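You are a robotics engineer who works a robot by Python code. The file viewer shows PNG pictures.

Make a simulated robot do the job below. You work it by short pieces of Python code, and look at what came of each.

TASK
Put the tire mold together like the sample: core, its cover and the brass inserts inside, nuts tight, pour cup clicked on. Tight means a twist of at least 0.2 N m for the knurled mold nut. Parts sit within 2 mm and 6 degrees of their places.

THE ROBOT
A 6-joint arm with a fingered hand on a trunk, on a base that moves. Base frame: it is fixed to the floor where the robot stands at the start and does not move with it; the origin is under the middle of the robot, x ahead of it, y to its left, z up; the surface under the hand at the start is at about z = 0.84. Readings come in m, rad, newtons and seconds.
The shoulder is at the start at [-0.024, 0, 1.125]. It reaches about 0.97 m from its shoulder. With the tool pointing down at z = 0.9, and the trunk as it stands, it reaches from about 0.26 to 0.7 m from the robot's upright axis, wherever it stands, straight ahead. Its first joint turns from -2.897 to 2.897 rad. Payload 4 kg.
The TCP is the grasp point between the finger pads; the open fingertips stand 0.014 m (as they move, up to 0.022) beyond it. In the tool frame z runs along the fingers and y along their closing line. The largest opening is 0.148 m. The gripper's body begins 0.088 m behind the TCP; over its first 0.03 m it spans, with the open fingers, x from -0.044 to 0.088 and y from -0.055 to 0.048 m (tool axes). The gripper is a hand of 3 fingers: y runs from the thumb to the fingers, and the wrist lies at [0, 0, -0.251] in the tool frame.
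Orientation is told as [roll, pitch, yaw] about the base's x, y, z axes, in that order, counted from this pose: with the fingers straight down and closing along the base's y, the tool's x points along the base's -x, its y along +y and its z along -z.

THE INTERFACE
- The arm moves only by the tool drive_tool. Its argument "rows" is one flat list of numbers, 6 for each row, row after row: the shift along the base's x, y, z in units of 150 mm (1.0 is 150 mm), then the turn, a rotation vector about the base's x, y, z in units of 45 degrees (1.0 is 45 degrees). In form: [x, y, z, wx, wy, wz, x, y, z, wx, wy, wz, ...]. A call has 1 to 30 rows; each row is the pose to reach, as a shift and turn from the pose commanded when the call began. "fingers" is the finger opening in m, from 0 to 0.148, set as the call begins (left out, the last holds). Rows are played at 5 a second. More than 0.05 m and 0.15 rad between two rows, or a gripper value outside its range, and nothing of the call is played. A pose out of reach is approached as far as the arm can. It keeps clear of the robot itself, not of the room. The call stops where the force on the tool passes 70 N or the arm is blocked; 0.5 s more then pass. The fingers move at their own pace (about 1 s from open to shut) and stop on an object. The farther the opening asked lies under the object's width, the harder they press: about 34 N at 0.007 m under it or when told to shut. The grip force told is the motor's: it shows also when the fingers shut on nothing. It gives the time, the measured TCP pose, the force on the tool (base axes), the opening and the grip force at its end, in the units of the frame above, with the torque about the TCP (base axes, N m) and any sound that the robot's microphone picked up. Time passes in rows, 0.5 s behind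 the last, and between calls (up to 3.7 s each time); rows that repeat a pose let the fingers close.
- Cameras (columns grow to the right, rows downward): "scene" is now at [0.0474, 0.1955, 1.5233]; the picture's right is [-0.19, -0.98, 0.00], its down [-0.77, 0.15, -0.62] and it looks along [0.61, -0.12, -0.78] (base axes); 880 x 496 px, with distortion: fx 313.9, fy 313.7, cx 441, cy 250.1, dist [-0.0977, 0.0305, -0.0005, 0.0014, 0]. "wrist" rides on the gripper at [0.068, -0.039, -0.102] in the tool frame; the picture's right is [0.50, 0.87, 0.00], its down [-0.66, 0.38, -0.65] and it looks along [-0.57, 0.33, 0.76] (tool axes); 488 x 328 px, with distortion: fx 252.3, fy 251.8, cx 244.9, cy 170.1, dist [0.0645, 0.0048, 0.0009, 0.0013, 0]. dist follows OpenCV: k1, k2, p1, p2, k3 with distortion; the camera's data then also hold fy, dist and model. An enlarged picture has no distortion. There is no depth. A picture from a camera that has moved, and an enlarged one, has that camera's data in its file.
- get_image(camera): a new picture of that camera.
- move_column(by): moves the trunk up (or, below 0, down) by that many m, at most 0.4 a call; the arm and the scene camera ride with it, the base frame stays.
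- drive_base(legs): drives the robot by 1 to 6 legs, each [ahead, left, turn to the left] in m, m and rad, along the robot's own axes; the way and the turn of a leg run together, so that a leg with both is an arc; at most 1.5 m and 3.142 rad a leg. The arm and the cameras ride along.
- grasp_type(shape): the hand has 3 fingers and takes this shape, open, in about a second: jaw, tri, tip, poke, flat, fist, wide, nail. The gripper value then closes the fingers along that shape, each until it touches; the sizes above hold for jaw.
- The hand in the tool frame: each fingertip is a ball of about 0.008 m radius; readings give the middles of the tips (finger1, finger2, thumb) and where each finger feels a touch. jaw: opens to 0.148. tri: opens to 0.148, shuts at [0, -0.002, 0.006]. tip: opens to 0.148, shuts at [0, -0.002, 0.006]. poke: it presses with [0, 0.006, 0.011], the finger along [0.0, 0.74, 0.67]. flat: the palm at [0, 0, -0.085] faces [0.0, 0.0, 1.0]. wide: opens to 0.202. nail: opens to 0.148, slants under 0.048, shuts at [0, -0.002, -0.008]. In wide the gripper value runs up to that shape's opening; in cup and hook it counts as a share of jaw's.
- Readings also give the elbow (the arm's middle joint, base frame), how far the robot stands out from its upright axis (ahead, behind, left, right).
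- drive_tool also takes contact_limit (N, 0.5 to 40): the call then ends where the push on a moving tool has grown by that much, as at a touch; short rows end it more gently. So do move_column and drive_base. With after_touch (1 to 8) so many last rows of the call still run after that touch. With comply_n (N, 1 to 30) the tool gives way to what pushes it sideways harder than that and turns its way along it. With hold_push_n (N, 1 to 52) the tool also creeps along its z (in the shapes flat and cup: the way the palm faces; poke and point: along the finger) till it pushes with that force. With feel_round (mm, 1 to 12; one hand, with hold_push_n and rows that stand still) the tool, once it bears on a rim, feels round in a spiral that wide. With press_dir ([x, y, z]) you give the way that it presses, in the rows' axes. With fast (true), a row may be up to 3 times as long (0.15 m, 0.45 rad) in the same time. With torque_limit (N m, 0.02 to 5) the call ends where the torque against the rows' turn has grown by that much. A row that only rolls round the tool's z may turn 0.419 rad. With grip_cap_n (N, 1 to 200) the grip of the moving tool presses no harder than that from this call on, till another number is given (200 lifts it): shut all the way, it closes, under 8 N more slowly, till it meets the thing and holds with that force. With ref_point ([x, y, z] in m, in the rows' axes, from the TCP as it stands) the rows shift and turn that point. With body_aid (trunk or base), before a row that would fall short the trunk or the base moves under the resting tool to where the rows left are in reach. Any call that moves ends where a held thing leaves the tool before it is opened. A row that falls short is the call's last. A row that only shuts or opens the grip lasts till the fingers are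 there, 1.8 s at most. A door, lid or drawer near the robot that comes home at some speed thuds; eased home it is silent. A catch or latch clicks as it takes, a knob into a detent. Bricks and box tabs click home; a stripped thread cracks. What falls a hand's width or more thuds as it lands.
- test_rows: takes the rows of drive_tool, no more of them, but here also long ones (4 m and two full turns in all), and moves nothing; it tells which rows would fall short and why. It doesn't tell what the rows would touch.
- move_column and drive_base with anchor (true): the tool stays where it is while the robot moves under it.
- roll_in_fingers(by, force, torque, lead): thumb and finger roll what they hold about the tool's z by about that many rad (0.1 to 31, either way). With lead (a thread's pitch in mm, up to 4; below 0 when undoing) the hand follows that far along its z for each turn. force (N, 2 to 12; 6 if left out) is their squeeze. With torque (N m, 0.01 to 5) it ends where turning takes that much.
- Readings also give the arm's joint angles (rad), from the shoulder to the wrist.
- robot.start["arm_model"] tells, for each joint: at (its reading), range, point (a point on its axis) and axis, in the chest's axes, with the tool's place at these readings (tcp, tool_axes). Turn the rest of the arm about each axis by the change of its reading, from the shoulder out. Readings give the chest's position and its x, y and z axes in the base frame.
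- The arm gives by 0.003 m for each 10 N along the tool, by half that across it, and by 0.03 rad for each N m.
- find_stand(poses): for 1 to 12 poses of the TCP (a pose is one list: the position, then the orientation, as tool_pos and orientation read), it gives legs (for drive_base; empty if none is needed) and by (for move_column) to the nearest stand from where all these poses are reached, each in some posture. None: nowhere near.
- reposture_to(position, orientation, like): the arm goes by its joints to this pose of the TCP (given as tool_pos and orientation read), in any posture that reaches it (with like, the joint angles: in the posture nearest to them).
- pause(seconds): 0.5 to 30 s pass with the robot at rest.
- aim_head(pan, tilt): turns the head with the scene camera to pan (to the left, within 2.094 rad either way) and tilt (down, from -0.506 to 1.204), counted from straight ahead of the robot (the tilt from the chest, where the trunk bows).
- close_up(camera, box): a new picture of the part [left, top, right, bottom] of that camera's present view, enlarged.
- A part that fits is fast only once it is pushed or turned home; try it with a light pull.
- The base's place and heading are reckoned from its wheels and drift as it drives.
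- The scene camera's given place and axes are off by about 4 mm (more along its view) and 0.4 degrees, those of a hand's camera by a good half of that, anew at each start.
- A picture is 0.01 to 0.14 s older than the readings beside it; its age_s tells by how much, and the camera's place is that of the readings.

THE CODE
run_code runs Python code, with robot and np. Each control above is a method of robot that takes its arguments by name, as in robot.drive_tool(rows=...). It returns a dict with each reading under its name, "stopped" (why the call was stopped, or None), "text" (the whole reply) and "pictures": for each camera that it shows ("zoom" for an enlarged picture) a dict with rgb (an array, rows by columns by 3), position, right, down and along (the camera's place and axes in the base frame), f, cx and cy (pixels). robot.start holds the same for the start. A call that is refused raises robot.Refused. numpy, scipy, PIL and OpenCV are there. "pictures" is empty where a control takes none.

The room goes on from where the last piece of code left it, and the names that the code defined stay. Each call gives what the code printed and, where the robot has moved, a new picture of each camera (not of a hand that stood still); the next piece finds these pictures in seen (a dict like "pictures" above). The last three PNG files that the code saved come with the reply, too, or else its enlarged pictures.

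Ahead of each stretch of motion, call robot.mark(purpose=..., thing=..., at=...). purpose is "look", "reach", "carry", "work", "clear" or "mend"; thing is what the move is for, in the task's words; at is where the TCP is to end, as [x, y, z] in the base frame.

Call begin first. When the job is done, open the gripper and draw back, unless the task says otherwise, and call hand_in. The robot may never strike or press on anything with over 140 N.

Request:
begin()

```text
The code runs in /workdir/runs/start0.
time: 0.0
tool_pos: [0.38, -0.1217, 1.1703]
orientation: [0.0, 0.001, 0.0]
ft_force: [0.5, 0.2, 0.7]
wrist_torque: [0.02, 0.01, -0.02]
finger_gap: 0.1479
grip_force: 0.1
shape: jaw
fingertips: [[0.0706, 0.0409, 0.0059], [-0.0708, 0.0417, 0.0059], [-0.0006, -0.0821, 0.0056]]
joint angles: [0.321, -0.009, 0.0, 1.768, 0.044, 1.257, -1.904]
elbow: [0.0585, -0.0116, 1.4936]
trunk travel left (down, up): [-0.275, 0.042]
robot x, y, heading: [0.0002, 0.0003, 0.001]
stands out: [0.463, 0.278, 0.347, 0.26]
chest position: [-0.054, 0.0, 1.1291]
chest axes: [[0.9912, 0.0, -0.1322], [0.0, 1.0, 0.0], [0.1322, 0.0, 0.9912]]
head pan, tilt: [-0.19, 0.897]
at 0 s; pictures: scene, wrist
```

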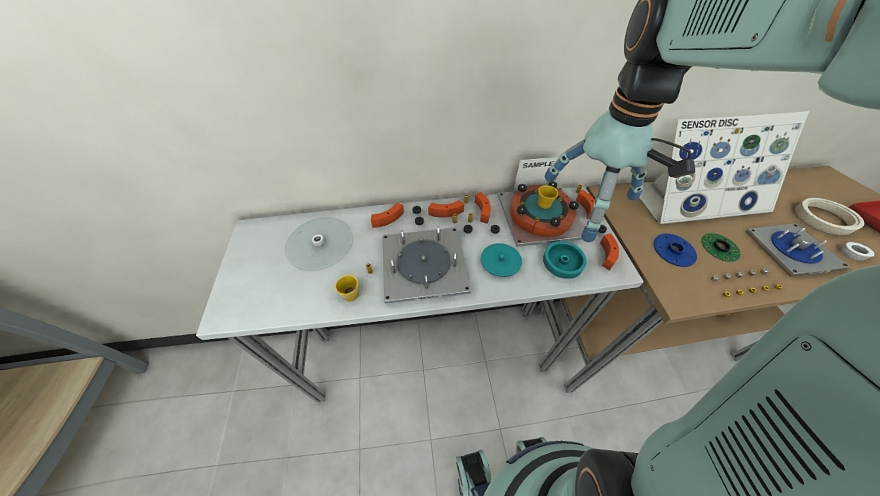

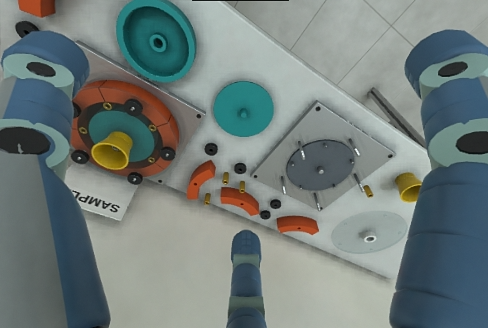

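```python
import json
print({k:(v if k not in('pictures',) else None) for k,v in robot.start.items()})
for k,v in robot.start['pictures'].items():
    print(k,{a:b for a,b in v.items() if a!='rgb'})
r=robot.close_up(camera='scene',box=[270,170,470,320])
r=robot.close_up(camera='scene',box=[440,150,640,300])
r=robot.close_up(camera='scene',box=[370,180,510,250])
print(r['pictures']['zoom']['rgb'].shape,{a:b for a,b in r['pictures']['zoom'].items() if a!='rgb'})
```

```text
{'stopped': None, 'text': 'time: 0.0\ntool_pos: [0.38, -0.1217, 1.1703]\norientation: [0.0, 0.001, 0.0]\nft_force: [0.5, 0.2, 0.7]\nwrist_torque: [0.02, 0.01, -0.02]\nfinger_gap: 0.1479\ngrip_force: 0.1\nshape: jaw\nfingertips: [[0.0706, 0.0409, 0.0059], [-0.0708, 0.0417, 0.0059], [-0.0006, -0.0821, 0.0056]]\njoint angles: [0.321, -0.009, 0.0, 1.768, 0.044, 1.257, -1.904]\nelbow: [0.0585, -0.0116, 1.4936]\ntrunk travel left (down, up): [-0.275, 0.042]\nrobot x, y, heading: [0.0002, 0.0003, 0.001]\nstands out: [0.463, 0.278, 0.347, 0.26]\nchest position: [-0.054, 0.0, 1.1291]\nchest axes: [[0.9912, 0.0, -0.1322], [0.0, 1.0, 0.0], [0.1322, 0.0, 0.9912]]\nhead pan, tilt: [-0.19, 0.897]', 'time': 0.0, 'tool_pos': [0.38, -0.1217, 1.1703], 'orientation': [0.0, 0.001, 0.0], 'ft_force': [0.5, 0.2, 0.7], 'wrist_torque': [0.02, 0.01, -0.02], 'finger_gap': 0.1479, 'grip_force': 0.1, 'shape': 'jaw', 'fingertips': [[0.0706, 0.0409, 0.0059], [-0.0708, 0.0417, 0.0059], [-0.0006, -0.0821, 0.0056]], 'joint angles': [0.321, -0.009, 0.0, 1.768, 0.044, 1.257, -1.904], 'elbow': [0.0585, -0.0116, 1.4936], 'trunk travel left (down, up)': [-0.275, 0.042], 'robot x, y, heading': [0.0002, 0.0003, 0.001], 'stands out': [0.463, 0.278, 0.347, 0.26], 'chest position': [-0.054, 0.0, 1.1291], 'chest axes': [[0.9912, 0.0, -0.1322], [0.0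, 1.0, 0.0], [0.1322, 0.0, 0.9912]], 'head pan, tilt': [-0.19, 0.897], 'pictures': None, 'arm_model': {'at': [0.32184, -0.0082, 0.0, 1.76749, 0.04398, 1.25681, -1.90363], 'range': [[-2.86234, 2.86234], [-1.46608, 2.05949], [0.0, 0.0], [0.03491, 2.56563], [-2.86234, 2.86234], [-2.00713, 2.00713], [-3.00197, 3.00197]], 'point': [[0.03, 0.0, -0.1675], [0.03, 0.0, 0.0], [0.0291, 0.0003, 0.1123], [0.0631, -0.011, 0.3747], [0.173, -0.0477, 0.3913], [0.392, -0.1207, 0.3473], [0.4012, -0.1207, 0.2779]], 'axis': [[0.0, 0.0, -1.0], [0.3162, 0.9487, 0.0], [0.0, 0.0, 0.0], [0.3162, 0.9487, 0.0], [0.9319, -0.3106, -0.1873], [0.3237, 0.9452, 0.0431], [0.1322, -0.0001, -0.9912]], 'slides': [False, False, False, False, False, False, False], 'tcp': [0.4251, -0.1207, 0.0988], 'tool_axes': [[-0.9912, -0.0001, -0.1322], [-0.0001, 1.0, -0.0001], [0.1322, -0.0001, -0.9912]]}}
scene {'position': array([0.0474, 0.1955, 1.5233]), 'right': array([-0.1888, -0.982 ,  0.    ]), 'down': array([-0.7674,  0.1476, -0.6239]), 'along': array([ 0.6127, -0.1178, -0.7815]), 'f': 313.9, 'cx': 441.0, 'cy': 250.1, 'fy': 313.7, 'dist': array([-0.0977,  0.0305, -0.0005,  0.0014,  0.    ]), 'model': 'radial', 'age_s': 0.107}
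wrist {'position': array([ 0.3108, -0.1604,  1.2741]), 'right': array([-0.5015,  0.8652,  0.0013]), 'down': array([0.6554, 0.3788, 0.6535]), 'along': array([ 0.5649,  0.3285, -0.757 ]), 'f': 252.3, 'cx': 244.9, 'cy': 170.1, 'fy': 251.8, 'dist': array([0.0645, 0.0048, 0.0009, 0.0013, 0.    ]), 'model': 'radial', 'age_s': 0.117}
(497, 880, 3) {'position': array([0.0474, 0.1955, 1.5233]), 'right': array([-0.1888, -0.982 ,  0.    ]), 'down': array([-0.7674,  0.1476, -0.6239]), 'along': array([ 0.6127, -0.1178, -0.7815]), 'f': 1953.9, 'cx': 446.7, 'cy': 469.3, 'age_s': 0.107}
at 0 s; pictures: 002_zoom.png, 003_zoom.png, 004_zoom.png
```

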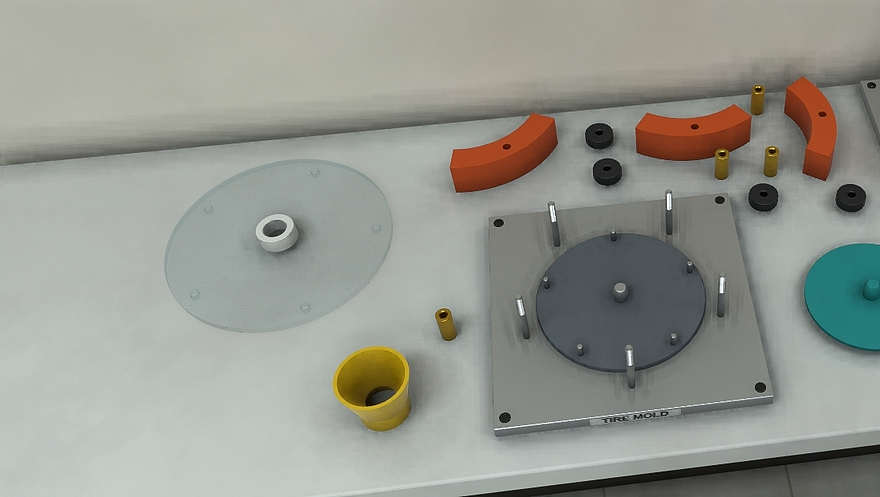

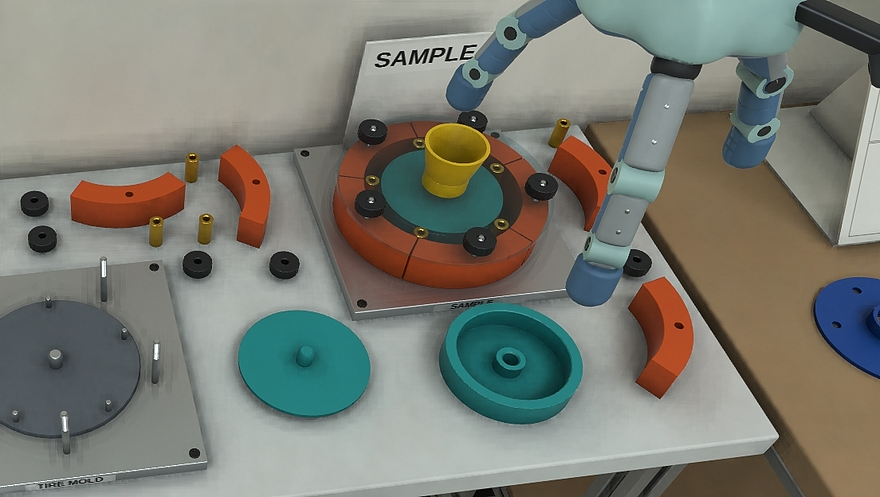

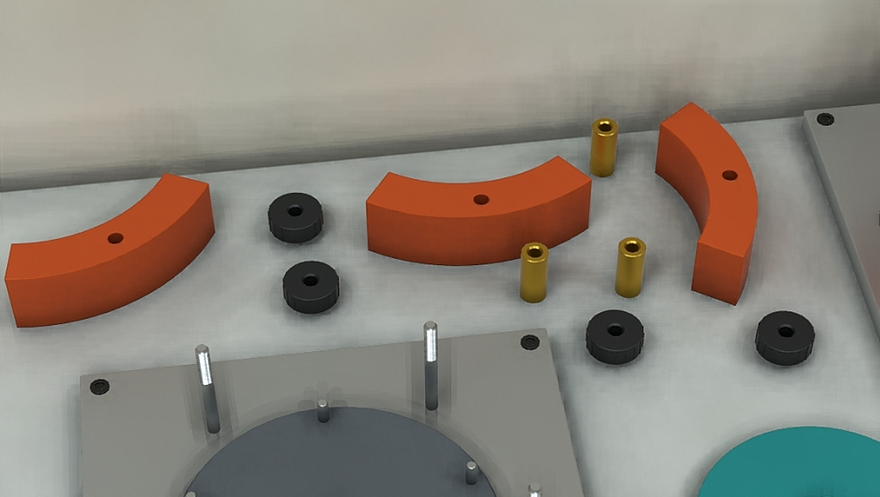

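```python
r=robot.close_up(camera='scene',box=[495,165,605,250])
r=robot.close_up(camera='scene',box=[375,220,485,310])
r=robot.close_up(camera='scene',box=[470,225,630,290])
```

```text
at 0 s; pictures: 005_zoom.png, 006_zoom.png, 007_zoom.png
```

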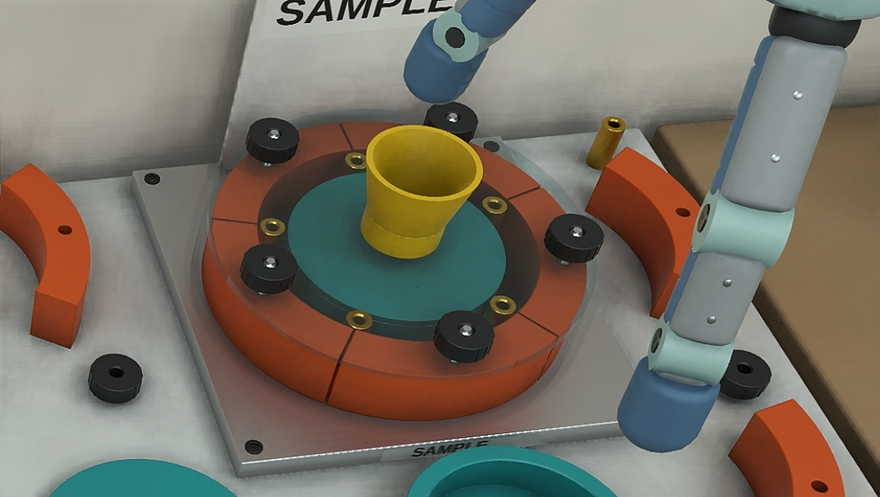

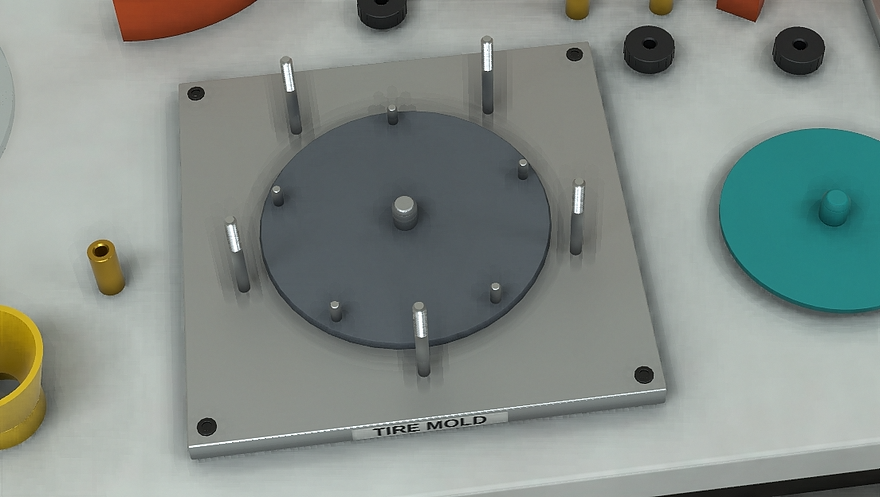

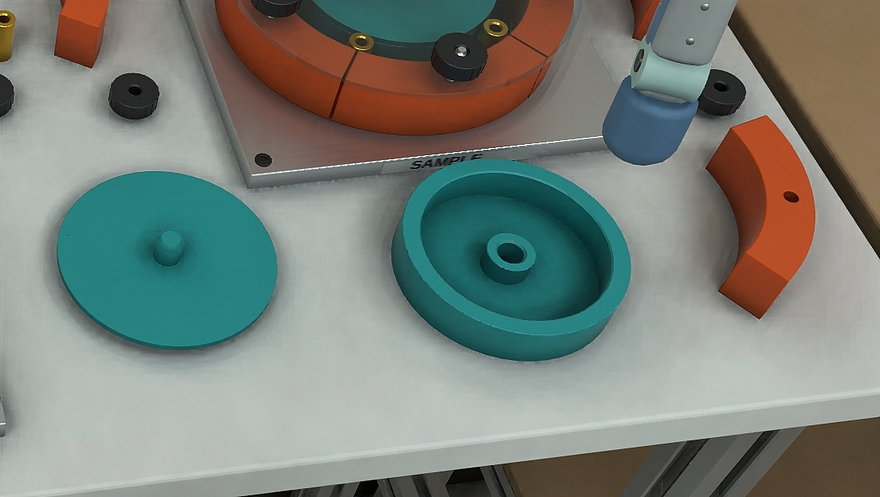

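```python
r=robot.close_up(camera='wrist',box=[50,60,210,200])
r=robot.close_up(camera='wrist',box=[240,90,430,270])
r=robot.close_up(camera='wrist',box=[100,0,290,150])
```

```text
at 0 s; pictures: 008_zoom.png, 009_zoom.png, 010_zoom.png
```

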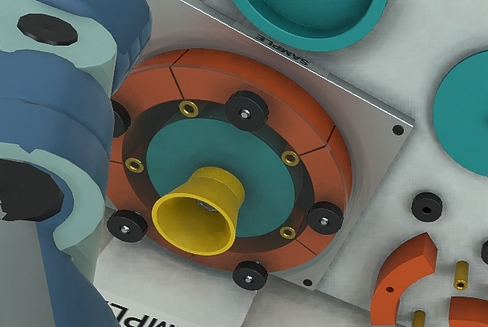

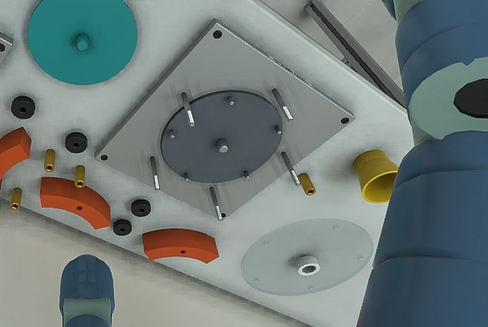

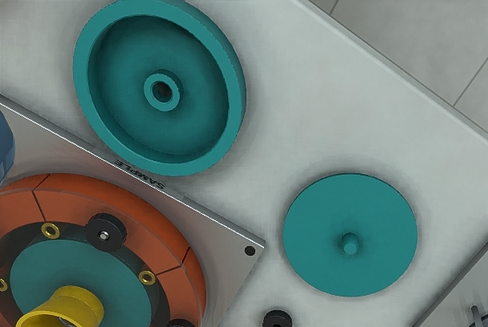

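```python
import cv2, os, pickle
from PIL import Image, ImageDraw
from scipy.spatial.transform import Rotation as Rot
from scipy.optimize import least_squares
def ray(p,u,v):
    if 'dist' in p and p.get('dist') is not None:
        K=np.array([[p['f'],0,p['cx']],[0,p.get('fy',p['f']),p['cy']],[0,0,1]])
        x,y=cv2.undistortPoints(np.array([[[u,v]]],float),K,np.array(p['dist'],float))[0,0]
    else:
        x=(u-p['cx'])/p['f']; y=(v-p['cy'])/p.get('fy',p['f'])
    d=np.array(p['right'])*x+np.array(p['down'])*y+np.array(p['along'])
    return np.array(p['position'],float),d/np.linalg.norm(d)
def onz(p,u,v,z):
    o,d=ray(p,u,v); return o+d*(z-o[2])/d[2]
def proj(p,P):
    P=np.atleast_2d(np.array(P,float))-np.array(p['position'])
    X=P@np.array(p['right']);Y=P@np.array(p['down']);Z=P@np.array(p['along'])
    x=X/Z;y=Y/Z
    if 'dist' in p and p.get('dist') is not None:
        k1,k2,p1,p2,k3=p['dist']; r2=x*x+y*y; s=1+k1*r2+k2*r2*r2+k3*r2**3
        x,y=x*s+2*p1*x*y+p2*(r2+2*x*x), y*s+p1*(r2+2*y*y)+2*p2*x*y
    return np.c_[p['f']*x+p['cx'],p.get('fy',p['f'])*y+p['cy']]
def tri(obs):
    A=np.zeros((3,3));b=np.zeros(3);rs=[]
    for p,u,v in obs:
        o,d=ray(p,u,v);M=np.eye(3)-np.outer(d,d);A+=M;b+=M@o;rs.append((o,M))
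    X=np.linalg.solve(A,b)
    return X,[float(np.linalg.norm(M@(X-o))) for o,M in rs]
def zoom(cam,box):
    return robot.close_up(camera=cam,box=[int(round(b)) for b in box])['pictures']['zoom']
np.set_printoptions(precision=4,suppress=True,linewidth=160)
S0=robot.start['pictures']['scene'];W0=robot.start['pictures']['wrist']
for n,(u,v) in dict(base=(424,262),lid=(319,243),cup=(347,290),cover=(501,260),core=(564,261),sample=(545,215),seg5=(610,252),ins5=(578,191),tl=(237,220),bl=(197,335),br=(643,280)).items():
    print(n,onz(S0,u,v,0.84))
ZA=zoom('scene',[375,220,485,310])
ZB=zoom('wrist',[250,100,400,215])
print(os.getcwd(),os.listdir('.'))
```

```text
base [0.5513 0.1455 0.84  ]
lid [0.6752 0.4331 0.84  ]
cup [0.5003 0.3531 0.84  ]
cover [ 0.5183 -0.0615  0.84  ]
core [ 0.4816 -0.2318  0.84  ]
sample [ 0.6589 -0.2496  0.84  ]
seg5 [ 0.4855 -0.3777  0.84  ]
ins5 [ 0.7456 -0.4067  0.84  ]
tl [0.8239 0.7025 0.84  ]
bl [0.4368 0.7198 0.84  ]
br [ 0.3801 -0.4189  0.84  ]
/workdir/runs/start0 ['now.json', '.link', '.new', '.mark', '.shown', 'printed.txt', 'pics']
at 0 s; pictures: 011_zoom.png, 012_zoom.png
```

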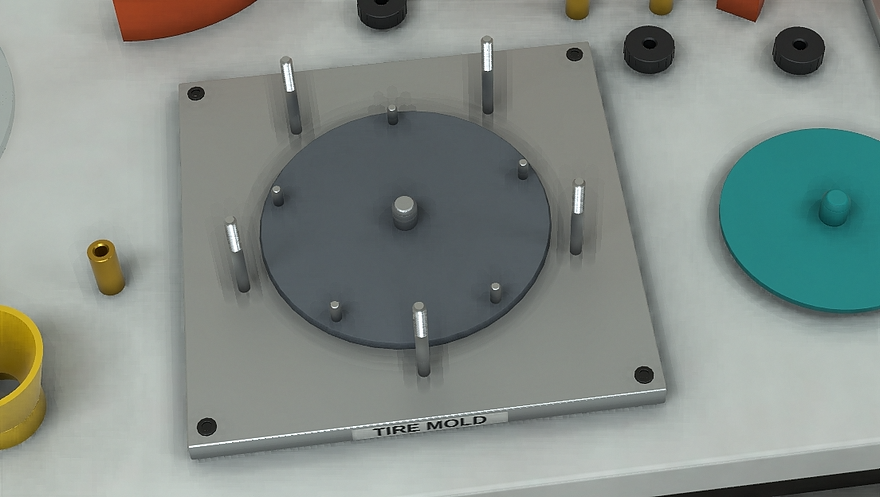

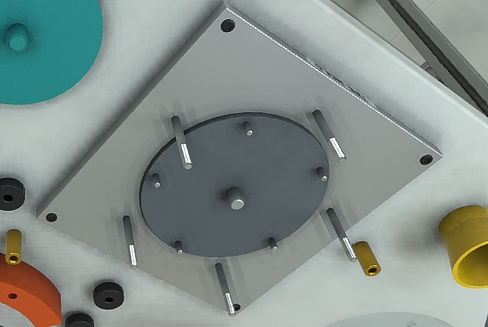

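```python
pts=dict(sTL=((196,93),(235,308)),sTR=((574,54),(51,217)),sBL=((206,427),(426,160)),sBR=((644,375),(228,25)),
 cpin=((404,206),(237,204)),stTL=((286,60),(231,313)),stTR=((487,39),(134,266)),stR=((579,181),(188,165)),stF=((418,305),(343,157)),stL=((230,219),(353,259)),
 pT=((392,108),(180,250)),pR=((523,162),(157,185)),pFR=((495,286),(250,133)),pFL=((335,304),(325,177)),pL=((276,189),(274,247)),ins=((101,249),(373,271)))
for k,(a,b) in pts.items():
    X,e=tri([(ZA,*a),(ZB,*b)]);print(k,X,np.round(e,4))
```

```text
sTL [0.6326 0.2388 0.8678] [0.0031 0.0031]
sTR [0.6224 0.0461 0.8675] [0.0034 0.0034]
sBL [0.4401 0.2496 0.8674] [0.0026 0.0026]
sBR [0.4295 0.0563 0.8682] [0.0026 0.0026]
cpin [0.5311 0.1479 0.8832] [0.0025 0.0025]
stTL [0.6004 0.1921 0.9172] [0.0034 0.0034]
stTR [0.5944 0.0964 0.9186] [0.0034 0.0034]
stR [0.5023 0.0717 0.919 ] [0.0031 0.0031]
stF [0.4498 0.1524 0.9186] [0.0039 0.0039]
stL [0.5107 0.2264 0.9186] [0.0032 0.0032]
pT [0.5923 0.1442 0.8806] [0.0037 0.0037]
pR [0.5471 0.0879 0.8818] [0.0029 0.0029]
pFR [0.4793 0.1143 0.882 ] [0.0028 0.0028]
pFL [0.4824 0.1863 0.882 ] [0.0035 0.0035]
pL [0.5536 0.2054 0.8801] [0.0036 0.0036]
ins [0.5315 0.2877 0.884 ] [0.0031 0.0031]
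at 0 s; pictures: none, as the robot has not moved
```

```python
R0=np.diag([-1.,1,-1])
def Rtool(ori): return Rot.from_euler('xyz',ori).as_matrix()@R0
st=robot.start
Rt=Rtool(st['orientation']);tp=np.array(st['tool_pos'])
tips=[tp+Rt@np.array(t) for t in st['fingertips']]
ZH=zoom('scene',[530,110,700,250])
def draw(p,items,name,scale=1):
    im=Image.fromarray(np.array(p['rgb']).astype(np.uint8)).convert('RGB')
    if scale!=1: im=im.resize((im.width*scale,im.height*scale),Image.BICUBIC)
    d=ImageDraw.Draw(im)
    for it in items:
        kind=it[0]
        if kind=='ball':
            c=np.array(it[1]);o=np.array(p['position']);n=(c-o)/np.linalg.norm(c-o);a=np.cross(n,[0,0,1.]);a/=np.linalg.norm(a);b=np.cross(n,a)
            t=np.linspace(0,2*np.pi,60);P=c+it[2]*(np.outer(np.cos(t),a)+np.outer(np.sin(t),b))
        elif kind=='circ':
            t=np.linspace(0,2*np.pi,90);P=np.array(it[1])+it[2]*np.c_[np.cos(t),np.sin(t),0*t]
        elif kind=='line': P=np.array(it[1])
        uv=(proj(p,P)+0.5)*scale-0.5
        d.line([tuple(x) for x in uv],fill=it[3] if len(it)>3 else (255,0,255),width=1)
    im.save(name)
draw(ZH,[('ball',t,0.008) for t in tips],'a.png')
draw(W0,[('ball',t,0.008) for t in tips],'b.png',2)
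zt=0.857
for n,(u,v) in dict(tl=(237,220),bl=(197,335),br=(643,280),tr=(587,187),t2=(480,196)).items(): print(n,onz(S0,u,v,zt))
P=[[0.72,-0.39,0.88,0,0,0],[0.66,0.42,0.87,0,0,0],[0.45,0.15,0.87,0,0,0],[0.47,-0.22,0.87,0,0,0],[0.72,-0.39,0.98,0,0,0],[0.66,0.42,0.98,0,0,0],[0.45,0.15,1.0,0,0,0]]
print(robot.find_stand(poses=P)['text'])
```

```text
tl [0.8046 0.6898 0.857 ]
bl [0.4271 0.7068 0.857 ]
br [ 0.3718 -0.4036  0.857 ]
tr [ 0.7418 -0.4319  0.857 ]
t2 [ 0.7617 -0.0674  0.857 ]
legs: [[0.225, 0.0, 0.0]]
by: 0.0
at 0 s; pictures: scene, wrist, a.png, b.png
```

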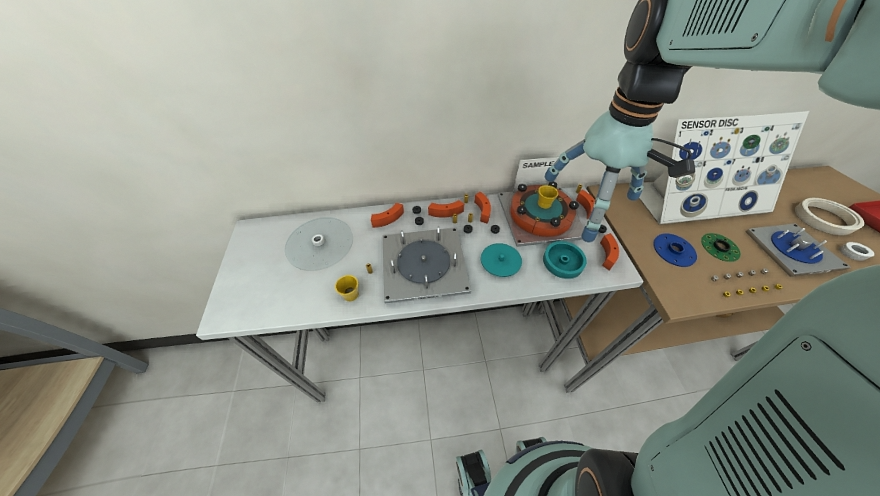

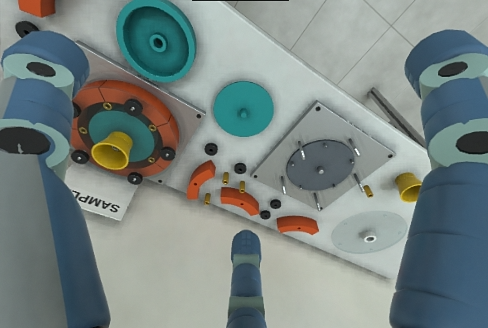

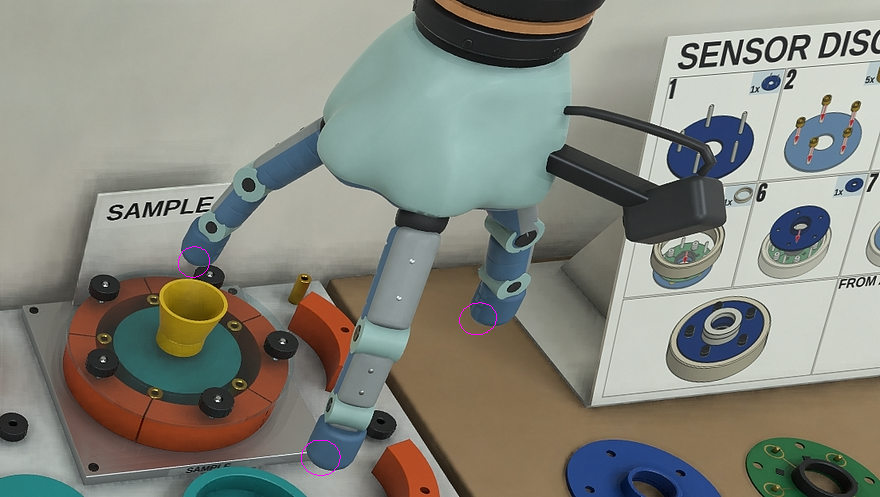

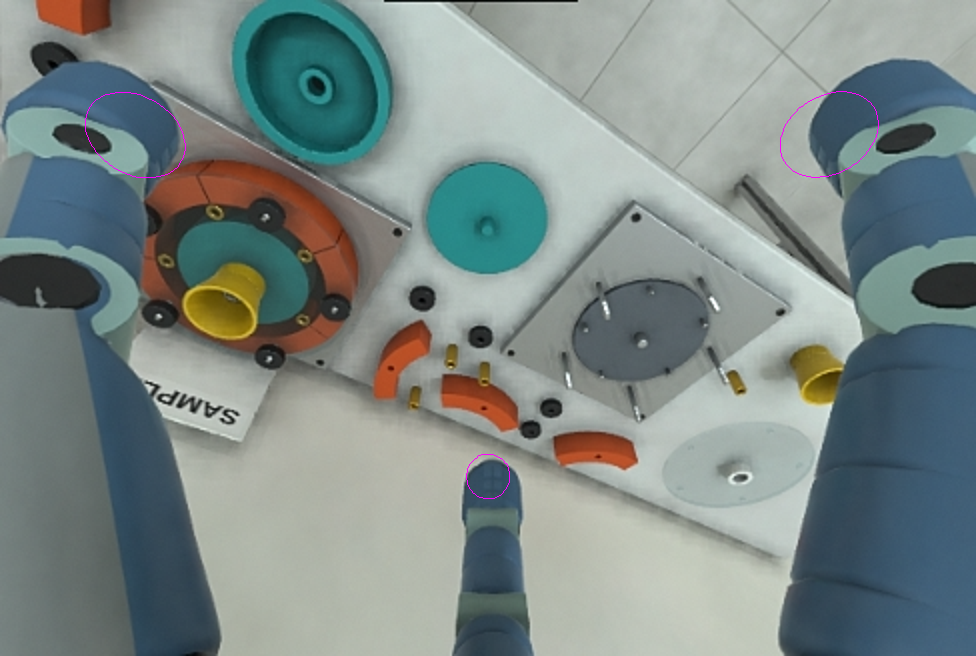

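```python
print('wheel',onz(S0,473,452,0.1),onz(S0,530,440,0.1),'waist',onz(S0,545,442,0.8),onz(S0,545,442,0.7),onz(S0,545,442,0.9),onz(S0,545,442,0.4))
Z1=zoom('scene',[360,180,470,242])
Z2=zoom('scene',[425,180,535,242])
Z3=zoom('scene',[540,175,650,285])
```

```text
wheel [0.1408 0.0502 0.1   ] [ 0.1358 -0.1849  0.1   ] waist [ 0.0823 -0.0267  0.8   ] [ 0.0871 -0.0574  0.7   ] [0.0774 0.004  0.9   ] [ 0.1015 -0.1495  0.4   ]
at 0 s; pictures: 016_zoom.png, 017_zoom.png, 018_zoom.png
```

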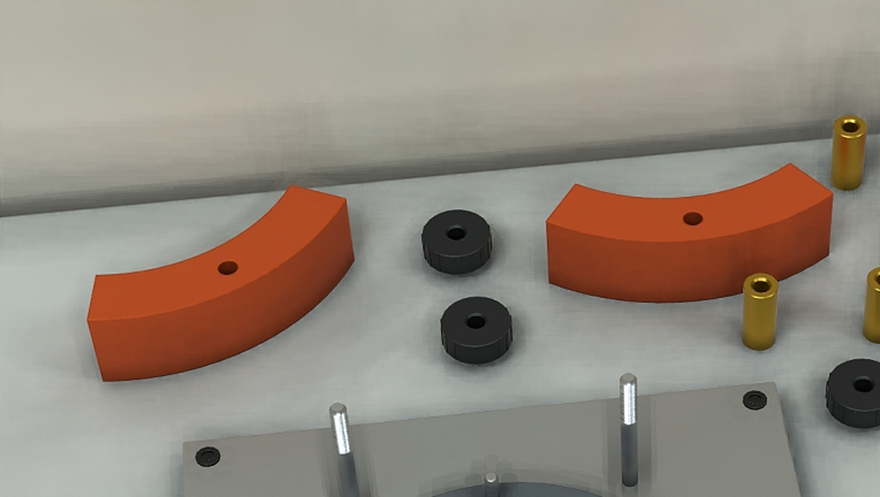

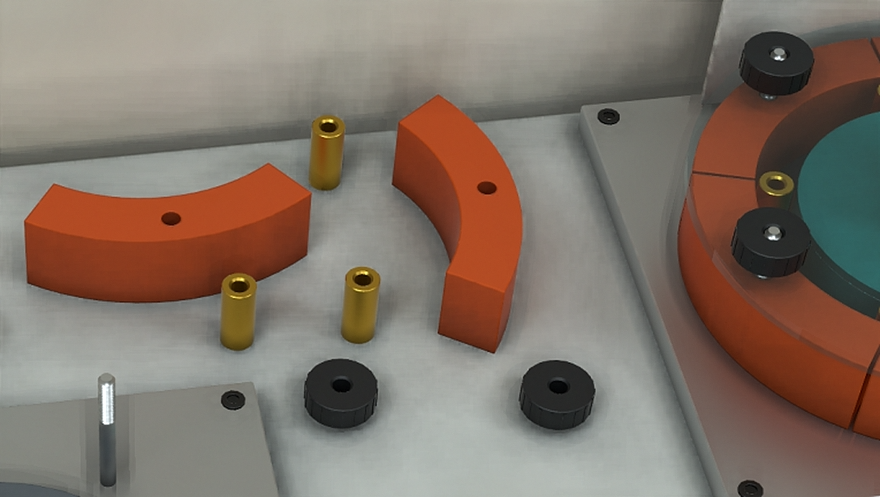

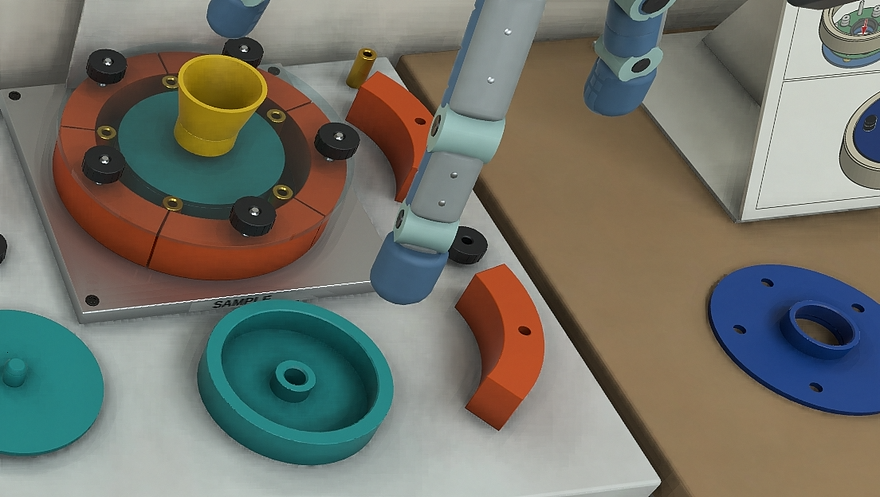

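```python
Z4=zoom('scene',[275,210,385,275])
Z5=zoom('scene',[310,255,400,310])
Z6=zoom('scene',[430,380,700,496])
```

```text
at 0 s; pictures: 019_zoom.png, 020_zoom.png, 021_zoom.png
```

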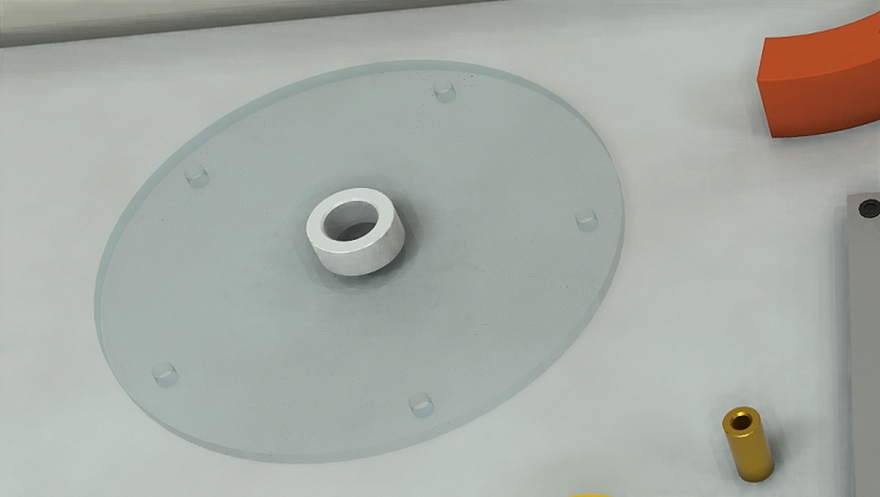

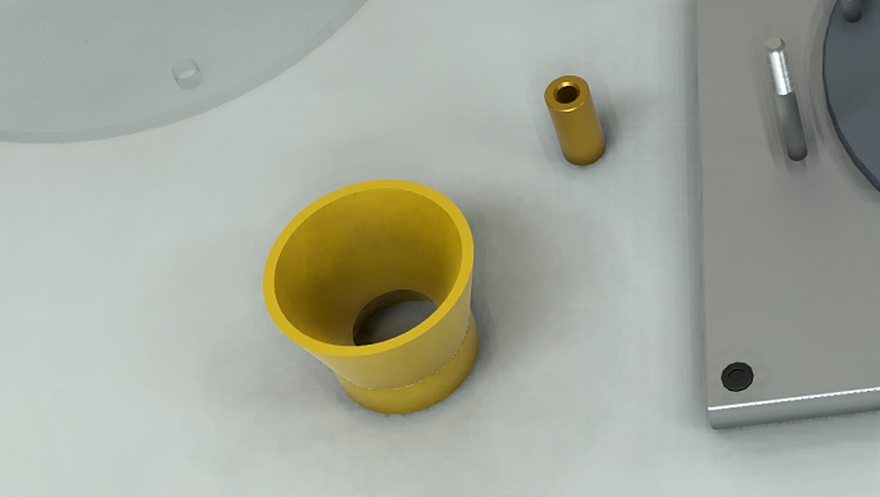

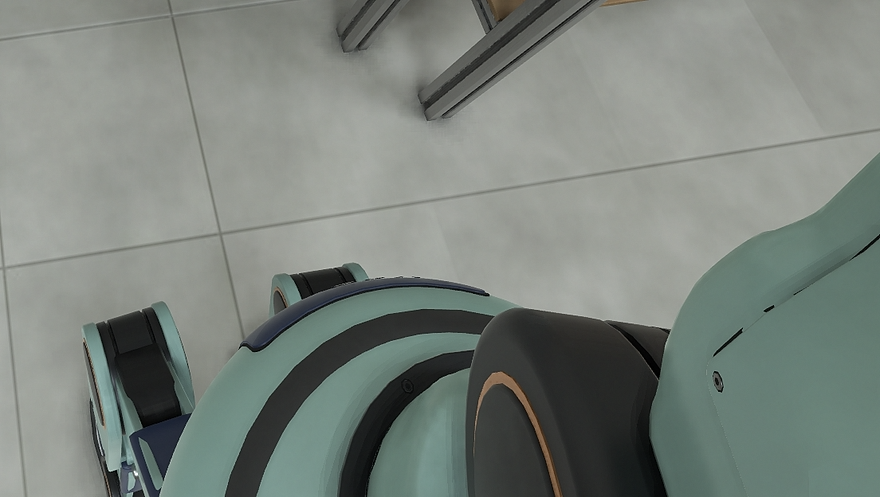

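```python
zt=0.857
def show(n,p,u,v,z): 
    X=onz(p,u,v,z);print(n,X);return X
E={}
E['seg1']=show('seg1',Z1,228,268,zt+0.028);E['seg2']=show('seg2',Z1,692,218,zt+0.028);E['seg3']=show('seg3',Z2,486,188,zt+0.028)
E['seg4']=show('seg4',Z3,420,121,zt+0.028);E['seg5']=show('seg5',Z3,524,330,zt+0.028)
E['insA']=show('insA',Z4,741,421,zt+0.025);E['insB']=show('insB',Z2,239,285,zt+0.025);E['insC']=show('insC',Z2,362,277,zt+0.025);E['insD']=show('insD',Z2,328,126,zt+0.025);E['insE']=show('insE',Z3,367,54,zt+0.025)
E['nut1']=show('nut1',Z1,456,233,zt+0.01);E['nut2']=show('nut2',Z1,476,321,zt+0.01);E['nut3']=show('nut3',Z2,341,384,zt+0.01);E['nut4']=show('nut4',Z2,558,386,zt+0.01);E['nut5']=show('nut5',Z3,469,241,zt+0.01)
E['core']=show('core',Z3,296,376,zt+0.012);E['cover']=show('cover',Z3,15,366,zt+0.02);E['lid']=show('lid',Z4,350,220,zt+0.017);E['cup']=show('cup',Z5,368,268,zt+0.045)
print('edge',onz(Z1,0,216,zt),onz(Z1,830,140,zt),onz(Z3,380,57,zt))
def height(p,top,bot,zb):
    B=onz(p,*bot,zb)
    f=lambda h:(proj(p,B+[0,0,h[0]])[0]-np.array(top))
    r=least_squares(f,[0.02]);return r.x[0],r.fun
print('seg h',height(Z1,(88,320),(103,381),zt),height(Z2,(506,293),(494,352),zt))
print('plate h',height(ZA,(189,448),(191,460),zt),height(Z5,(708,410),(711,430),zt))
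print('stud h',height(ZA,(418,305),(423,371),zt+.01),height(Z1,(628,379),(630,481),zt+.01))
cur=np.array(st['tool_pos'])
for bx in (0.17,0.2):
  for n in ('insE','lid','seg4','cover','core'):
    T=E[n].copy();T[0]-=bx;d=(T-cur)/0.15
    print(bx,n,robot.test_rows(rows=list(d)+[0,0,0])['text'].replace('\n',' | '))
```

```text
seg1 [0.7106 0.2236 0.885 ]
seg2 [0.7044 0.0529 0.885 ]
seg3 [ 0.6979 -0.0661  0.885 ]
seg4 [ 0.6499 -0.3894  0.885 ]
seg5 [ 0.4669 -0.3603  0.885 ]
insA [0.5362 0.2889 0.882 ]
insB [0.6685 0.0348 0.882 ]
insC [ 0.6641 -0.01    0.882 ]
insD [ 0.7459 -0.0173  0.882 ]
insE [ 0.7258 -0.3894  0.882 ]
nut1 [0.7318 0.1382 0.867 ]
nut2 [0.6847 0.1375 0.867 ]
nut3 [0.6275 0.0059 0.867 ]
nut4 [ 0.6118 -0.0702  0.867 ]
nut5 [ 0.5542 -0.3809  0.867 ]
core [ 0.4708 -0.2202  0.869 ]
cover [ 0.5043 -0.0532  0.877 ]
lid [0.6612 0.4269 0.874 ]
cup [0.4734 0.3401 0.902 ]
edge [0.7848 0.3089 0.857 ] [ 0.7665 -0.016   0.857 ] [ 0.7472 -0.4201  0.857 ]
seg h (np.float64(0.03175286712916041), array([-0.3445,  0.0869])) (np.float64(0.03083939835769955), array([-2.0727, -0.3467]))
plate h (np.float64(0.010229347323923043), array([-1.3414,  0.3861])) (np.float64(0.010534646688895115), array([-2.5534,  0.7364]))
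stud h (np.float64(0.05252794087272348), array([ 0.5604, -0.0376])) (np.float64(0.051987824177825145), array([ 1.076 , -0.0099]))
0.17 insE every row is in reach | fingertips at the last pose, as now bent (base frame): [[0.485, -0.347, 0.877], [0.627, -0.347, 0.877], [0.556, -0.47, 0.877]]
0.17 lid every row is in reach | fingertips at the last pose, as now bent (base frame): [[0.42, 0.469, 0.869], [0.562, 0.469, 0.869], [0.491, 0.346, 0.869]]
0.17 seg4 every row is in reach | fingertips at the last pose, as now bent (base frame): [[0.409, -0.347, 0.88], [0.551, -0.347, 0.88], [0.48, -0.47, 0.88]]
0.17 cover every row is in reach | fingertips at the last pose, as now bent (base frame): [[0.264, -0.011, 0.872], [0.406, -0.011, 0.872], [0.335, -0.134, 0.872]]
0.17 core every row is in reach | fingertips at the last pose, as now bent (base frame): [[0.23, -0.178, 0.864], [0.372, -0.178, 0.864], [0.301, -0.301, 0.864]]
0.2 insE every row is in reach | fingertips at the last pose, as now bent (base frame): [[0.455, -0.347, 0.877], [0.597, -0.347, 0.877], [0.526, -0.47, 0.877]]
0.2 lid every row is in reach | fingertips at the last pose, as now bent (base frame): [[0.39, 0.469, 0.869], [0.532, 0.469, 0.869], [0.461, 0.346, 0.869]]
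0.2 seg4 every row is in reach | fingertips at the last pose, as now bent (base frame): [[0.379, -0.347, 0.88], [0.521, -0.347, 0.88], [0.45, -0.47, 0.88]]
0.2 cover every row is in reach | fingertips at the last pose, as now bent (base frame): [[0.234, -0.011, 0.872], [0.376, -0.011, 0.872], [0.305, -0.134, 0.872]]
0.2 core every row is in reach | fingertips at the last pose, as now bent (base frame): [[0.2, -0.178, 0.864], [0.342, -0.178, 0.864], [0.271, -0.301, 0.864]]
at 0 s; pictures: scene, wrist
```

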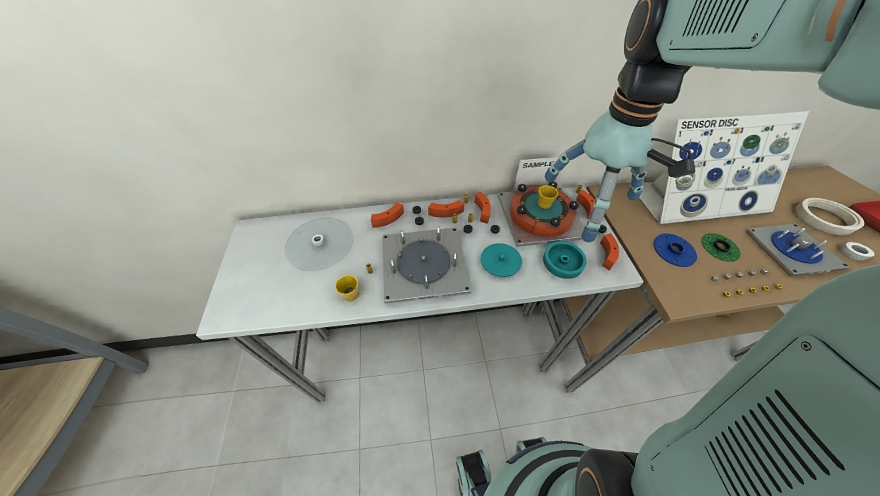

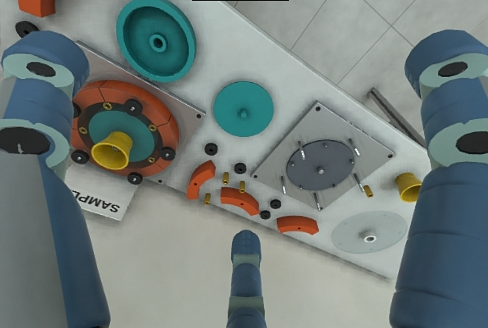

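```python
Z7=zoom('scene',[90,300,290,410])
Z8=zoom('scene',[300,290,560,420])
```

```text
at 0 s; pictures: 033_zoom.png, 034_zoom.png
```

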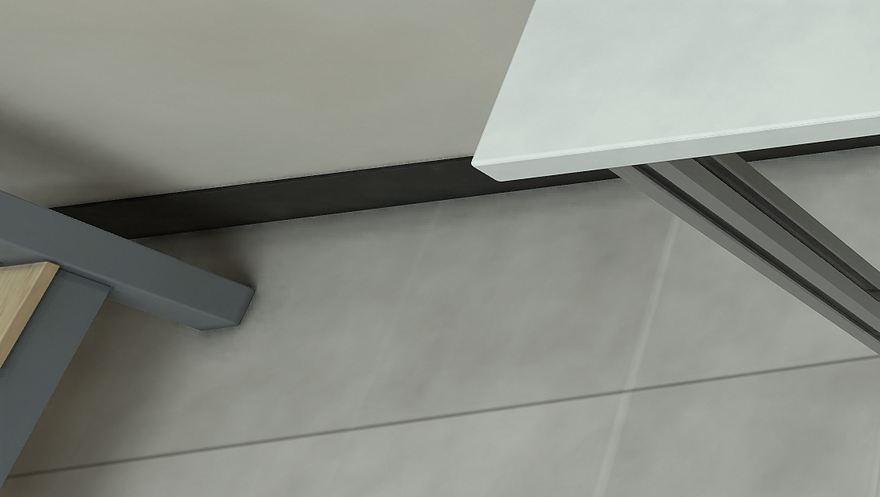

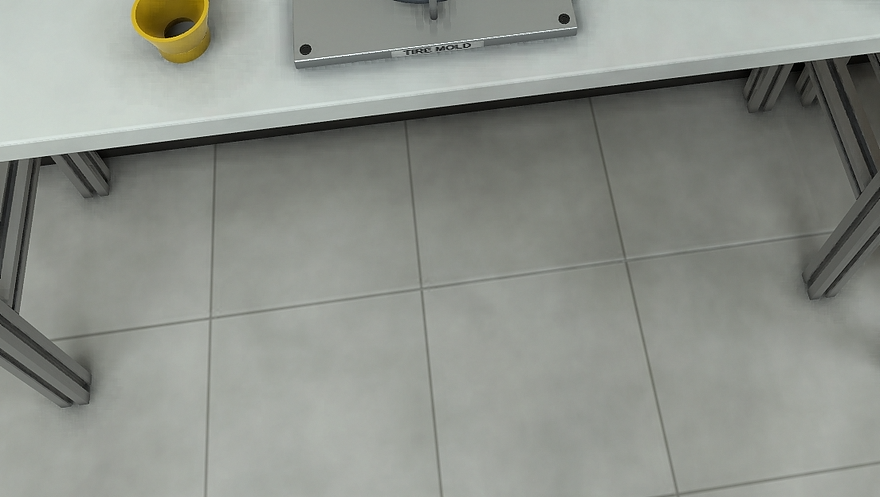

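```python
for p,u,v in [(Z7,150,237),(Z7,600,182),(Z8,215,145),(Z8,590,98),(Z8,745,79),(Z8,75,407),(Z8,822,298),(Z8,95,197),(Z8,760,111)]: print(onz(p,u,v,0))
ZF=zoom('wrist',[190,215,310,325])
ZG=zoom('scene',[570,190,630,250])
ZI=zoom('scene',[590,20,720,150])
```

```text
[0.8872 1.7357 0.    ]
[0.8563 1.1982 0.    ]
[0.8184 0.4792 0.    ]
[ 0.7855 -0.1321  0.    ]
[ 0.7705 -0.396   0.    ]
[0.4665 0.6785 0.    ]
[ 0.4102 -0.3818  0.    ]
[0.7662 0.6644 0.    ]
[ 0.7101 -0.3997  0.    ]
at 0 s; pictures: 035_zoom.png, 036_zoom.png, 037_zoom.png
```

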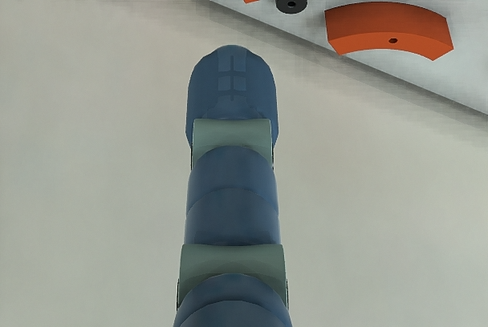

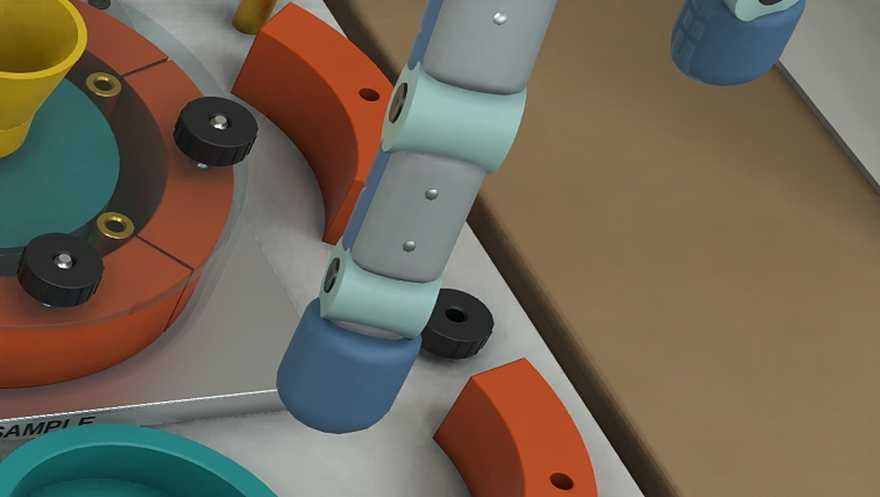

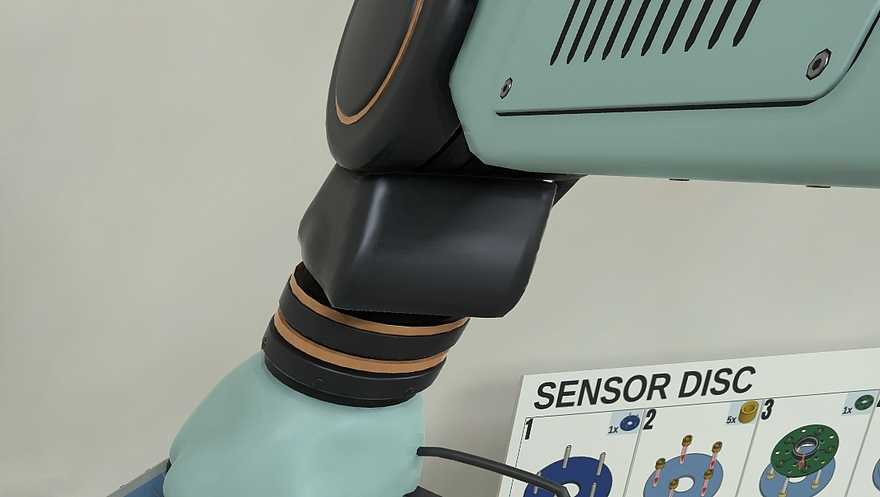

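```python
AM=robot.start['arm_model']
def fk(q,chest_p=None,chest_ax=None):
    R=np.eye(3);t=np.zeros(3);pts=[]
    for i in range(7):
        a=np.array(AM['axis'][i]);p=np.array(AM['point'][i])
        pts.append(R@p+t)
        if np.linalg.norm(a)<0.5: continue
        Ri=Rot.from_rotvec(a/np.linalg.norm(a)*(q[i]-AM['at'][i])).as_matrix()
        t=R@(p-Ri@p)+t;R=R@Ri
    tcp=R@np.array(AM['tcp'])+t;Rt=R@np.array(AM['tool_axes']).T
    C=np.array(chest_ax if chest_ax is not None else st['chest axes']).T;cp=np.array(chest_p if chest_p is not None else st['chest position'])
    return C@tcp+cp,C@Rt,[C@x+cp for x in pts]
print(fk(st['joint angles'])[:2])
def ik(pos,Rm,q0,**k):
    idx=[0,1,3,4,5,6]
    def f(x):
        q=np.zeros(7);q[idx]=x;p,R,_=fk(q,**k)
        return np.r_[p-pos,0.2*Rot.from_matrix(R@Rm.T).as_rotvec()]
    r=least_squares(f,np.array(q0)[idx]);q=np.zeros(7);q[idx]=r.x;return q,np.linalg.norm(r.fun)
for bx in (0.17,0.2):
    for n,T in [('insE',E['insE']),('insE up',E['insE']+[0,0,.08]),('lid',E['lid']),('cover',E['cover']),('stF',np.array([.45,.152,.88])),('stFup',np.array([.45,.152,1.0])),('mold',np.array([.53,.148,.88])),('core',E['core'])]:
        print(bx,n,*ik(T-[bx,0,0],R0,st['joint angles']))
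from scipy.ndimage import map_coordinates, gaussian_filter
def circ(c,r,t): return np.array(c)+r*np.c_[np.cos(t),np.sin(t),0*t]
def edges_along(p,P,P2,w,sig=1.0,minc=4,pol=None):
    # P: model points, P2: points displaced along the curve; search normal to the curve in the picture
    if '_g' not in p or p.get('_s')!=sig: p['_g']=gaussian_filter(np.array(p['rgb'],float),(sig,sig,0));p['_s']=sig
    g=p['_g'];uv=proj(p,P);tg=proj(p,P2)-uv;tg/=np.linalg.norm(tg,axis=1)[:,None]+1e-12;n=np.c_[tg[:,1],-tg[:,0]]
    s=np.arange(-w-1,w+1.01,0.5);X=uv[:,None,:]+s[None,:,None]*n[:,None,:]
    ok=(X[...,0].min(1)>1)&(X[...,0].max(1)<g.shape[1]-2)&(X[...,1].min(1)>1)&(X[...,1].max(1)<g.shape[0]-2)
    V=np.stack([map_coordinates(g[...,c],[X[...,1],X[...,0]],order=1,mode='nearest') for c in range(3)],-1)
    D=V[:,2:]-V[:,:-2]
    G=np.linalg.norm(D,axis=2) if pol is None else D@np.array(pol,float)
    k=np.argmax(G[:,1:-1],1)+1;i=np.arange(len(k));a,b,c=G[i,k-1],G[i,k],G[i,k+1]
    den=a-2*b+c;off=np.where(den<-1e-9,0.5*(a-c)/np.where(den<-1e-9,den,-1),0);off=np.clip(off,-1,1)
    ss=s[1:-1][k]+0.5*off
    ok&=(b>minc)&(k>1)&(k<G.shape[1]-2)
    return uv+ss[:,None]*n,n,ok
def fitcirc(views,c,r,free='xy',ws=(10,5,3,2),arcs=None,N=120,minc=3,pol=None):
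    c=np.array(c,float);x=np.r_[c,r];idx=['xyzr'.index(k) for k in free]
    if isinstance(views,dict): views=[views]
    for w in ws:
        obs=[]
        for j,p in enumerate(views):
            a=arcs[j] if arcs and arcs[j] else [(0,360)]
            t=np.concatenate([np.radians(np.linspace(a0,a1,max(4,int(N*(a1-a0)/360)),endpoint=False)) for a0,a1 in a])
            e,n,ok=edges_along(p,circ(x[:3],x[3],t),circ(x[:3],x[3],t+1e-3),w,minc=minc,pol=pol);obs.append((p,t[ok],e[ok],n[ok]))
        def f(y):
            z=x.copy();z[idx]=y
            return np.concatenate([((proj(p,circ(z[:3],z[3],t))-e)*n).sum(1) for p,t,e,n in obs if len(t)])
        res=least_squares(f,x[idx],loss='cauchy',f_scale=max(0.6,w/5),x_scale=1e-3);x[idx]=res.x
    return x,float(np.median(np.abs(res.fun))),len(res.fun)
ZC=zoom('scene',[520,232,620,288])
ZD=zoom('scene',[455,232,555,288])
```

```text
(array([ 0.3803, -0.1203,  1.171 ]), array([[-1.    , -0.0013,  0.0001],
       [-0.0013,  1.    ,  0.    ],
       [-0.0001,  0.    , -1.    ]]))
0.17 insE [ 0.5961  1.094   0.      0.7421  0.0799  1.1967 -2.192 ] 4.186932161298386e-11
0.17 insE up [ 0.6048  1.0094  0.      0.6816  0.0773  1.342  -2.189 ] 3.29433039089093e-11
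0.17 lid [-0.6959  0.9931  0.      0.994  -0.0975  1.0547 -0.8309] 3.9043302254515035e-10
0.17 cover [ 0.1488  0.3521  0.      2.306   0.0568  0.353  -1.7716] 4.873581185201575e-11
0.17 stF [-0.4678  0.3259  0.      2.377  -0.1874  0.3257 -0.9286] 7.518345635879476e-12
0.17 stFup [-0.49    0.0188  0.      2.306  -0.0964  0.702  -1.0106] 1.6171680082530405e-08
0.17 mold [-0.3712  0.4228  0.      2.1444 -0.1097  0.4532 -1.1037] 3.2750310437373853e-13
0.17 core [ 0.5986  0.4362  0.      2.2083  0.1953  0.3942 -2.3458] 2.809799164192302e-10
0.2 insE [ 0.621   0.9916  0.      0.9594  0.0872  1.0842 -2.2285] 1.9504285204762543e-14
0.2 insE up [ 0.6304  0.8948  0.      0.9157  0.083   1.2249 -2.2251] 2.253461932100195e-08
0.2 lid [-0.7256  0.9234  0.      1.1456 -0.106   0.9759 -0.7899] 1.1601945543050519e-11
0.2 cover [ 0.1622  0.3129  0.      2.3997  0.0727  0.299  -1.8009] 4.057203188102786e-10
0.2 stF [-0.511   0.2939  0.      2.4595 -0.2362  0.2799 -0.8361] 1.2152672987421261e-09
0.2 stFup [-0.5371 -0.0382  0.      2.3845 -0.1071  0.6841 -0.9543] 2.6435329036968787e-13
0.2 mold [-0.3996  0.3831  0.      2.2368 -0.1315  0.4028 -1.0531] 1.0550981569733339e-10
0.2 core [ 0.6443  0.4066  0.      2.2879  0.2339  0.3498 -2.431 ] 1.8431032801927038e-08
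at 0 s; pictures: 038_zoom.png, 039_zoom.png
```

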